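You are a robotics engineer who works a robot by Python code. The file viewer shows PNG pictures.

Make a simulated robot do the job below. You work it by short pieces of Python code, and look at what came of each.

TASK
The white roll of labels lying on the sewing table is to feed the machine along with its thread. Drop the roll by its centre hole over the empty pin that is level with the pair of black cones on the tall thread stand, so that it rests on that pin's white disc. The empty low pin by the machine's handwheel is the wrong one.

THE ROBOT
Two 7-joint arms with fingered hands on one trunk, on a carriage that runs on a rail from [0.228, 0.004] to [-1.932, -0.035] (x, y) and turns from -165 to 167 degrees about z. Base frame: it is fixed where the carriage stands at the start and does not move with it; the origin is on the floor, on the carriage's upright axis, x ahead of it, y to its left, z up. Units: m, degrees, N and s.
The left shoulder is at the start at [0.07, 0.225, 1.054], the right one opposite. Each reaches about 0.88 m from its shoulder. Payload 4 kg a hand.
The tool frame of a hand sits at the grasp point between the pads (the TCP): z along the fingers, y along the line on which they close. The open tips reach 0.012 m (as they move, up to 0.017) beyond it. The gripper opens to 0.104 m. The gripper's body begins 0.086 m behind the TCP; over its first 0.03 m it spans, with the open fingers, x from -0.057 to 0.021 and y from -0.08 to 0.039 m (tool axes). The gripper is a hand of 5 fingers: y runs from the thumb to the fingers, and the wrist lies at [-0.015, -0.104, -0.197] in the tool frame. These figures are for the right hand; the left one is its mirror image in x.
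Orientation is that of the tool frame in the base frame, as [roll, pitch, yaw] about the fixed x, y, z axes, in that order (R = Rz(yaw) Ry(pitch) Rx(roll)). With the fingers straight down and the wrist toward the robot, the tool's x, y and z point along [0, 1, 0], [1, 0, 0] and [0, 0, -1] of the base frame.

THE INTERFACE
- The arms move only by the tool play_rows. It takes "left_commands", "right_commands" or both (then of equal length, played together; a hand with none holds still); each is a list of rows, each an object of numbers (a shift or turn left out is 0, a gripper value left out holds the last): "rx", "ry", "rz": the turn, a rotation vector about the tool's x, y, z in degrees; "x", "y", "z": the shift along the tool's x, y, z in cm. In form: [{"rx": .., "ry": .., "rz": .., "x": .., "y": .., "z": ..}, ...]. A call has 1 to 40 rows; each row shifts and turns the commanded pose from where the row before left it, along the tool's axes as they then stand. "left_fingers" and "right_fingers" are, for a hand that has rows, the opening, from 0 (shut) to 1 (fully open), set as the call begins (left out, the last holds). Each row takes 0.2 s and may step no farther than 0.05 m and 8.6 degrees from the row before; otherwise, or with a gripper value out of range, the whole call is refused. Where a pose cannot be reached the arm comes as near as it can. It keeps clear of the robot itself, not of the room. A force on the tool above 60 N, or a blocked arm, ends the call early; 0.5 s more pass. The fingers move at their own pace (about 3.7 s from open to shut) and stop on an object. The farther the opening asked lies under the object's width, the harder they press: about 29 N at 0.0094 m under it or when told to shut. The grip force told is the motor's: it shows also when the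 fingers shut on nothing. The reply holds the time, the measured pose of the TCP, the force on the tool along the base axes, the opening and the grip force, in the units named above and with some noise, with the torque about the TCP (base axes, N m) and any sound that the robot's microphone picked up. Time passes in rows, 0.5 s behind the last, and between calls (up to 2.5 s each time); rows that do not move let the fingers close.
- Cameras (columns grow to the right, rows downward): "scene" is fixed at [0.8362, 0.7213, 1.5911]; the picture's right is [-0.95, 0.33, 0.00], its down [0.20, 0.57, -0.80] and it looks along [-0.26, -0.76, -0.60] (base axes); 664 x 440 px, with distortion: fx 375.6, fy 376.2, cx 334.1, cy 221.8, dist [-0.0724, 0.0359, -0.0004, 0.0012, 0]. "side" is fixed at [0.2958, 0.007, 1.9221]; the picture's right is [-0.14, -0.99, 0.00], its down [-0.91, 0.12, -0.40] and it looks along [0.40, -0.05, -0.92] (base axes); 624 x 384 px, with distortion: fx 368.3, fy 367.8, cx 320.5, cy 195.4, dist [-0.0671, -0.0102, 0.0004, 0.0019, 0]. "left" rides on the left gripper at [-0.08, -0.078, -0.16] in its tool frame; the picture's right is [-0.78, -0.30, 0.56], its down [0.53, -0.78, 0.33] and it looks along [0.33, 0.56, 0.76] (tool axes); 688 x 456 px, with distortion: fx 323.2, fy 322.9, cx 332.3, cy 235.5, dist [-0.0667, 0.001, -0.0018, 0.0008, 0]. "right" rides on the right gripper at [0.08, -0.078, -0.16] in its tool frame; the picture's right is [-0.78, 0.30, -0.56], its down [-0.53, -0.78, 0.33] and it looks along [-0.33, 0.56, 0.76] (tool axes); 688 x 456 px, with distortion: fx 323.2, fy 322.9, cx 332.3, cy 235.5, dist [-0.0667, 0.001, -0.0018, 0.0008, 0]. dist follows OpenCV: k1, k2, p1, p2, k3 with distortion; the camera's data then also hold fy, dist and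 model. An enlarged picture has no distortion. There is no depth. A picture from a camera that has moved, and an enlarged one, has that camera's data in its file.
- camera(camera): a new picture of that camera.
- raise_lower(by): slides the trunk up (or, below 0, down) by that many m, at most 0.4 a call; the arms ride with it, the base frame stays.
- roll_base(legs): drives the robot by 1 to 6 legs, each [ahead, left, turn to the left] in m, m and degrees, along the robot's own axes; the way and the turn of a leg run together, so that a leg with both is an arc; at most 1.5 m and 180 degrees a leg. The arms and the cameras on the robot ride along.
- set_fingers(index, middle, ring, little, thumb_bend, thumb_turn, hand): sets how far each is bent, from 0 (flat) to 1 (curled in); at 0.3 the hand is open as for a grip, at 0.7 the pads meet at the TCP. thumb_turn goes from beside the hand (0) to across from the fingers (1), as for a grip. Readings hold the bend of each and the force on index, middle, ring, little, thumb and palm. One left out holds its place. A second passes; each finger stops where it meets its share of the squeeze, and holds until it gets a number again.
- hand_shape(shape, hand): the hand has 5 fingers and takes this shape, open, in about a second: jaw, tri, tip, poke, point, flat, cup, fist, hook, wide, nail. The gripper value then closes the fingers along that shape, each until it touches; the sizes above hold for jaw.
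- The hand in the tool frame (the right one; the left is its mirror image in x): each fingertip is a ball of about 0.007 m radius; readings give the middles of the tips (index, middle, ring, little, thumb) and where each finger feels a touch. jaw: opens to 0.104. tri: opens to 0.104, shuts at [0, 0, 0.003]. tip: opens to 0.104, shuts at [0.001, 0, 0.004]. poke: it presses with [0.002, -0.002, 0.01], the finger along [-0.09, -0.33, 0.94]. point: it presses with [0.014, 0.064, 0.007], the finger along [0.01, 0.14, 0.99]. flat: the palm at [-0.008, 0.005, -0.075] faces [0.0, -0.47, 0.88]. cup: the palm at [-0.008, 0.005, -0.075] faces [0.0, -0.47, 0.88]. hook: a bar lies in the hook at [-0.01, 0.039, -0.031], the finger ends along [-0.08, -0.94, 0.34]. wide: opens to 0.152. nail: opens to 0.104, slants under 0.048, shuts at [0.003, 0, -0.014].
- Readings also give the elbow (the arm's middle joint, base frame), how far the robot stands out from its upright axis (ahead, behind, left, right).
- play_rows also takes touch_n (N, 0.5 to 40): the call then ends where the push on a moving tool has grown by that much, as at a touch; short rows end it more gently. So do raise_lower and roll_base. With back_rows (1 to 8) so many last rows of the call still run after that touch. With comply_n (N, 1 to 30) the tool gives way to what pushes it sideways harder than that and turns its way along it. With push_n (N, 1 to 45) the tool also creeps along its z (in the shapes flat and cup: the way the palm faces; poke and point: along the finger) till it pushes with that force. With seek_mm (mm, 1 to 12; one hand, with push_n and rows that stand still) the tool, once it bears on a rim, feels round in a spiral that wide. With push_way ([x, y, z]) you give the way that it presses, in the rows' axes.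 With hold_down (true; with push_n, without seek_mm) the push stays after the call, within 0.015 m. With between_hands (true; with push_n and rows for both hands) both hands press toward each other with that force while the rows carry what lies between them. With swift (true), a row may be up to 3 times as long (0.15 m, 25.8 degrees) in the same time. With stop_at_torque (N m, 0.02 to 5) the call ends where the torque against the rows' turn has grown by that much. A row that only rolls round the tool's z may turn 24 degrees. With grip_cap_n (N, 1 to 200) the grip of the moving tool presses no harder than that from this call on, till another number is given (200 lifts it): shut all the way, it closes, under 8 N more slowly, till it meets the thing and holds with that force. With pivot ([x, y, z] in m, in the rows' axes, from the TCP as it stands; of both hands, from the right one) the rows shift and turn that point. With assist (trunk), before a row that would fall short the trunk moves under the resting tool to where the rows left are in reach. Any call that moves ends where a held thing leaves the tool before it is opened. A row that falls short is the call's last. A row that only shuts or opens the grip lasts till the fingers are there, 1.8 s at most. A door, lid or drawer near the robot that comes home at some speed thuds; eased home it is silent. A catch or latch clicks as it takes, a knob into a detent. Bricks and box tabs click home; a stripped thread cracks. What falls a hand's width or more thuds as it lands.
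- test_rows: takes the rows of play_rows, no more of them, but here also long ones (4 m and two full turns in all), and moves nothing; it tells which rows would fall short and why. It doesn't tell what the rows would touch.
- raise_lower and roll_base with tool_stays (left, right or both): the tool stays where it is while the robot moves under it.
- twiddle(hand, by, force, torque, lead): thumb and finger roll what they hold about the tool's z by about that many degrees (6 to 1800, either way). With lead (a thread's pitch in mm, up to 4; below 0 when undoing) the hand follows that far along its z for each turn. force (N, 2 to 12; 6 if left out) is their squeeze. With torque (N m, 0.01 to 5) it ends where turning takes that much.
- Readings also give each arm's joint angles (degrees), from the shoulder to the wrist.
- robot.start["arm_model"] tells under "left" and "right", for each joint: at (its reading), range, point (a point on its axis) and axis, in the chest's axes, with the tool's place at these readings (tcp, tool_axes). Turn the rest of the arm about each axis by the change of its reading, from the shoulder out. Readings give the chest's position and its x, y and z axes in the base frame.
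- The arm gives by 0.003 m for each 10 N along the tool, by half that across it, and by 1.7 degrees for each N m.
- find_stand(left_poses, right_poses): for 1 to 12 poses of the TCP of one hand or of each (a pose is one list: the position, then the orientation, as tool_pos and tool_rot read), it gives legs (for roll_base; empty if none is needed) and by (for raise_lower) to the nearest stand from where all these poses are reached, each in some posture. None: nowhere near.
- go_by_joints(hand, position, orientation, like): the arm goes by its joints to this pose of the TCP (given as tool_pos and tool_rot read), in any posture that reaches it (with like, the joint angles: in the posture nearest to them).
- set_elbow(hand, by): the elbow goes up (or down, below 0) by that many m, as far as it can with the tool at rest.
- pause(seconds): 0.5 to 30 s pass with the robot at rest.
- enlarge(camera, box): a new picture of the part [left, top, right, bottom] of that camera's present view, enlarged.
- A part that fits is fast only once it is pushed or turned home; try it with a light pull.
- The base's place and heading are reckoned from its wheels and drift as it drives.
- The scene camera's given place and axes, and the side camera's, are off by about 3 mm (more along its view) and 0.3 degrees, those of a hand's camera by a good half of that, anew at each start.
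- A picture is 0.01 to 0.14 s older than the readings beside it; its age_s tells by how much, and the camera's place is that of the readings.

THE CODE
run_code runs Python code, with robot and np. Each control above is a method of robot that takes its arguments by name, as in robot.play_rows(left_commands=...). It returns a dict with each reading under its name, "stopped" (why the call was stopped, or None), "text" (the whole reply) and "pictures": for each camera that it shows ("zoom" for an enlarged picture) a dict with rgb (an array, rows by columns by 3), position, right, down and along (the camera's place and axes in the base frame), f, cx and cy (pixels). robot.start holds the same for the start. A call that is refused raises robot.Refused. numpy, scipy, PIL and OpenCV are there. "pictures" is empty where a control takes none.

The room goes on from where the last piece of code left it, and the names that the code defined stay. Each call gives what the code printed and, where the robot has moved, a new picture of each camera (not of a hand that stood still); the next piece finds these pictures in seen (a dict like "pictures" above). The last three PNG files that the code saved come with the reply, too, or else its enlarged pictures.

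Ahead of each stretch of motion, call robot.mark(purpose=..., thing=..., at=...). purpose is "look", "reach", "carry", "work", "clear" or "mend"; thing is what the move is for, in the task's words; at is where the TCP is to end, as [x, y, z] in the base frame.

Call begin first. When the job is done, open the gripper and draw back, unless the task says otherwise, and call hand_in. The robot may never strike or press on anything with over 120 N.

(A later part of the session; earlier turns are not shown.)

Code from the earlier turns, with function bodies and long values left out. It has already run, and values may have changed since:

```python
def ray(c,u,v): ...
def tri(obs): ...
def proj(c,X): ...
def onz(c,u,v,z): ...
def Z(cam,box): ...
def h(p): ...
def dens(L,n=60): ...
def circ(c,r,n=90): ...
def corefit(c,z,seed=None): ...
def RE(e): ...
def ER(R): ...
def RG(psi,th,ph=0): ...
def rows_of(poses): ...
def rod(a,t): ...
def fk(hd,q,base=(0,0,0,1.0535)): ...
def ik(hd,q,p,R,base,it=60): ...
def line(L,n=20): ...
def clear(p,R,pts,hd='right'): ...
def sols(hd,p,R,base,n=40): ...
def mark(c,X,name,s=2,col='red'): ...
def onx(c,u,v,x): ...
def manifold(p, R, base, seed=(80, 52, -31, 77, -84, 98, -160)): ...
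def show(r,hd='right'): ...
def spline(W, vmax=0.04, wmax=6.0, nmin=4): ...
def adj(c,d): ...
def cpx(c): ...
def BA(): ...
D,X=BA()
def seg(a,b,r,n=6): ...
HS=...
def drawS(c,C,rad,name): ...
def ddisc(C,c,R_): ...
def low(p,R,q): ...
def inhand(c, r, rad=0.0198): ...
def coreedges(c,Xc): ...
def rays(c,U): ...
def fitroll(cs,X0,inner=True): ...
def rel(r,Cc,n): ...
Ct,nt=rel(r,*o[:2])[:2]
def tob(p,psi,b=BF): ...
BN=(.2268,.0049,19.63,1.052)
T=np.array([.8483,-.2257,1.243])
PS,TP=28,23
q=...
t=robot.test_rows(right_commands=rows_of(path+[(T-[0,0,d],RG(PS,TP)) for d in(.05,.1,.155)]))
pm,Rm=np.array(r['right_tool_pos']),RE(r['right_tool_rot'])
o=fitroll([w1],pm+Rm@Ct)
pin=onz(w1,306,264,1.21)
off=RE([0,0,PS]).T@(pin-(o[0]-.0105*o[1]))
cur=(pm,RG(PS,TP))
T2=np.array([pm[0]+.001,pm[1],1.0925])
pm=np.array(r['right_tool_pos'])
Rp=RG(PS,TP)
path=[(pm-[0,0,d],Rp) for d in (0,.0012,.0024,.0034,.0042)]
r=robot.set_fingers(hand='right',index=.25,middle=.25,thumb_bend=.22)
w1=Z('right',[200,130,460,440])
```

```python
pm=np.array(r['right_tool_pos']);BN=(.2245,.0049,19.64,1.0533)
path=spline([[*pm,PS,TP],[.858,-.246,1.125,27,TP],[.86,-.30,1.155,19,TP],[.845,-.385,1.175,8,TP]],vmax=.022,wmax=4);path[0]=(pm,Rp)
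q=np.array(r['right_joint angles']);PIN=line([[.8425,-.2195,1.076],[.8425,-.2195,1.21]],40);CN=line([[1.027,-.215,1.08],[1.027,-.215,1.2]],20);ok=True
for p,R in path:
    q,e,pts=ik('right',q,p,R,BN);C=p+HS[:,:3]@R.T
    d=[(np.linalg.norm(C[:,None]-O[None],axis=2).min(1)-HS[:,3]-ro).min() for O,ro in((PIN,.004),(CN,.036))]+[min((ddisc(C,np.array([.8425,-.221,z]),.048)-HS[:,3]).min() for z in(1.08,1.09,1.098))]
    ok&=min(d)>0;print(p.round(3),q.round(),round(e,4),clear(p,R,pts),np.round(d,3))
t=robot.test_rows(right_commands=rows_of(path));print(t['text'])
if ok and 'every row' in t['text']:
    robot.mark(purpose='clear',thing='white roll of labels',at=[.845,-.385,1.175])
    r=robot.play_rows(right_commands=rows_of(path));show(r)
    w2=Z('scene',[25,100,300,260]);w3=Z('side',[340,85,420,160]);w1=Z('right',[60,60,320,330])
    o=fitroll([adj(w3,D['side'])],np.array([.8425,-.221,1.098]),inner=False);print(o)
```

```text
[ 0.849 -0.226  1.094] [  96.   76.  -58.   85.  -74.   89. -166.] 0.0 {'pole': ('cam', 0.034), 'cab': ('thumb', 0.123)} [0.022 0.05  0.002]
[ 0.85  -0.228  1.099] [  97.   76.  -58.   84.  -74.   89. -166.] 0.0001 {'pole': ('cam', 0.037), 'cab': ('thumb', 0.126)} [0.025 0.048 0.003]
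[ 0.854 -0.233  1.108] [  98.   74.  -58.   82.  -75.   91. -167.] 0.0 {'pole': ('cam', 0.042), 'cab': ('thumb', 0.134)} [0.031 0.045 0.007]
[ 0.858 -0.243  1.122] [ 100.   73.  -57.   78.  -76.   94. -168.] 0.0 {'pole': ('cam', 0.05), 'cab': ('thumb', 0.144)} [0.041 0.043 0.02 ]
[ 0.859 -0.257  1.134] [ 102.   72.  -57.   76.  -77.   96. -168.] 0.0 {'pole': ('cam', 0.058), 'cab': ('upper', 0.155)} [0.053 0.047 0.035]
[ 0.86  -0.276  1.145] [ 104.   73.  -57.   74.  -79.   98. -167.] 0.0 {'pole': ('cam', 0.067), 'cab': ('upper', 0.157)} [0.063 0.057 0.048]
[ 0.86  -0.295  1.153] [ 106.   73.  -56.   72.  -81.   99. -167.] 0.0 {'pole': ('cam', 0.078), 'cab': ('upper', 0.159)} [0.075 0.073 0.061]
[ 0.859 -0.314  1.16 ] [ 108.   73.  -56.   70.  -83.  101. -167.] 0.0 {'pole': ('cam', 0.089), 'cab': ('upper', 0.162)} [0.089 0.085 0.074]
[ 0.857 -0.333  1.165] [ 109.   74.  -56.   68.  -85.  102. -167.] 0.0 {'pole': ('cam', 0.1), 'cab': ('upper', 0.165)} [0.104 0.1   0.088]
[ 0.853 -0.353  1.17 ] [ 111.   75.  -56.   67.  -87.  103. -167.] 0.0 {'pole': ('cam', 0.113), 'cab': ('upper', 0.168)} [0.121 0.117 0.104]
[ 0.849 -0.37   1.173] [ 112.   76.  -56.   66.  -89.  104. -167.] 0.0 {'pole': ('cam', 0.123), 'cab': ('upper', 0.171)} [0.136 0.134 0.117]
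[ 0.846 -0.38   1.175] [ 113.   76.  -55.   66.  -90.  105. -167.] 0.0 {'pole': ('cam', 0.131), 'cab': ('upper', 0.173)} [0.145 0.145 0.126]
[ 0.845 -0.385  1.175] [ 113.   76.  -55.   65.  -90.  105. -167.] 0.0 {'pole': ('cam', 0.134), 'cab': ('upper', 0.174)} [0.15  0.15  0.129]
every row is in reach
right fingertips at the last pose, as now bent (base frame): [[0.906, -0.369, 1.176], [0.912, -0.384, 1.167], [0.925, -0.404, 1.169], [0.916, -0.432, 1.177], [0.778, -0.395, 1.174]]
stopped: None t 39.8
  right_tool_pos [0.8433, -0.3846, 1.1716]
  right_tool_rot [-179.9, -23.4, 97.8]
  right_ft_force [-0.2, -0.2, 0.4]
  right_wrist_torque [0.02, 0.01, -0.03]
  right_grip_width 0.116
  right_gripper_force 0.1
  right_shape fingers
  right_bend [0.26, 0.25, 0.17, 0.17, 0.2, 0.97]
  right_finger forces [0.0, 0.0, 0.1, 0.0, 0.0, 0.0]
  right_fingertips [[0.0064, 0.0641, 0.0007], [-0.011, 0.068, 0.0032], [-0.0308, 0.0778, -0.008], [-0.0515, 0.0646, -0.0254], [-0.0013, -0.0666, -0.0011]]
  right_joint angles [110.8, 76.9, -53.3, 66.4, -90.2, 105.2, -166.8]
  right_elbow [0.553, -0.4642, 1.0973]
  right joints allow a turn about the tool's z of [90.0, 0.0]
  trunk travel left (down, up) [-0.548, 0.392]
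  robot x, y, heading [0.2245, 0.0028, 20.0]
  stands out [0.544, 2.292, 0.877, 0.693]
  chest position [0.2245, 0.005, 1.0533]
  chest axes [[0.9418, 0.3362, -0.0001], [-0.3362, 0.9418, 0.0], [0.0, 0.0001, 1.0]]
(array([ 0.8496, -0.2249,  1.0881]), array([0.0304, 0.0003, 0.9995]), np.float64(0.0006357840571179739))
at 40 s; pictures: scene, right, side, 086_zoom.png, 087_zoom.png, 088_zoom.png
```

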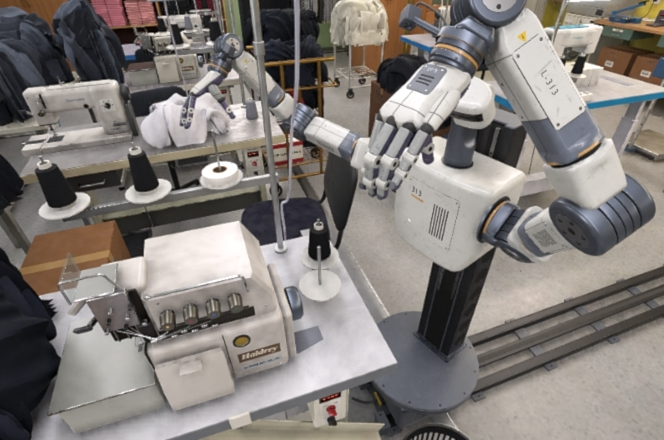

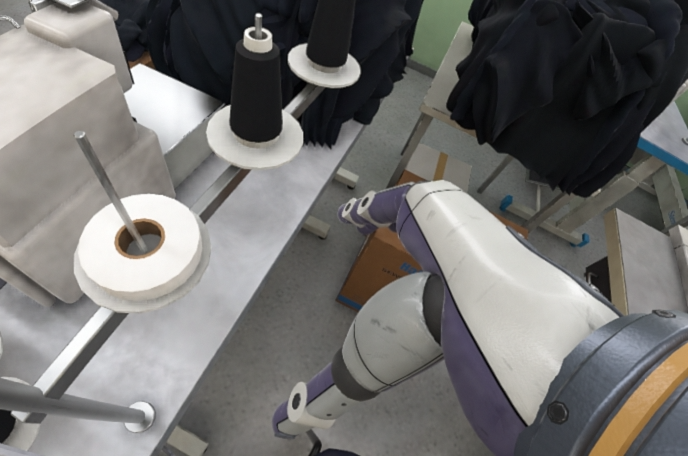

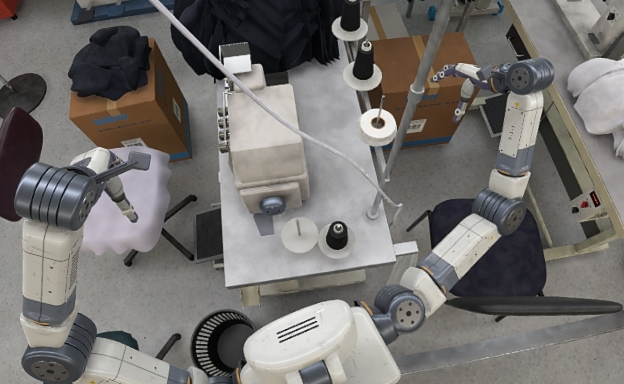

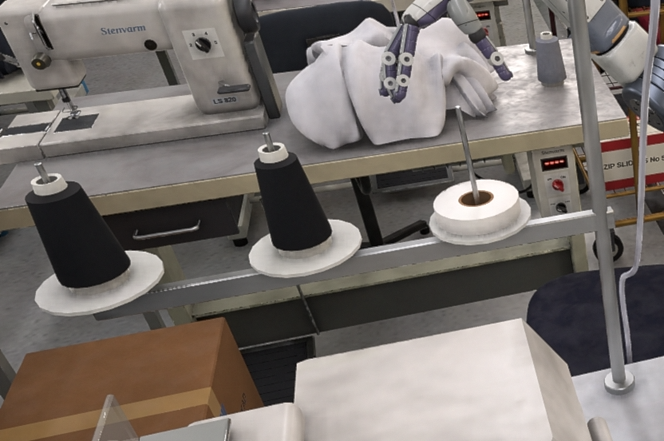

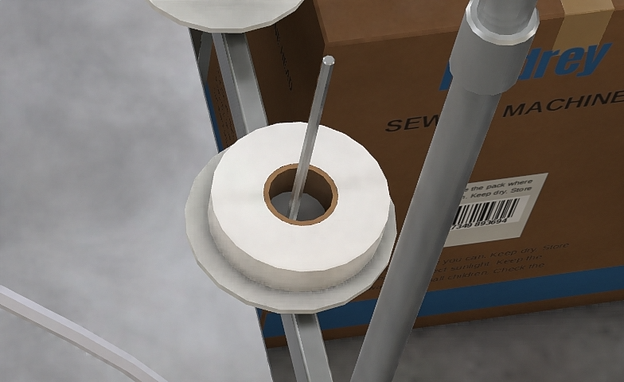

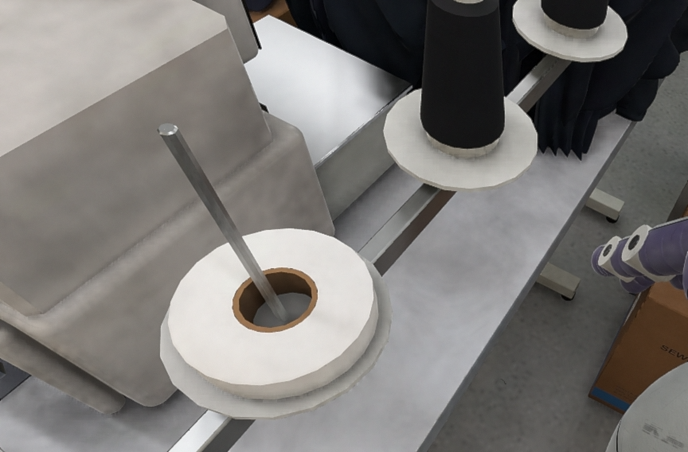

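Request:
hand_in()

```text
Handed in.
```

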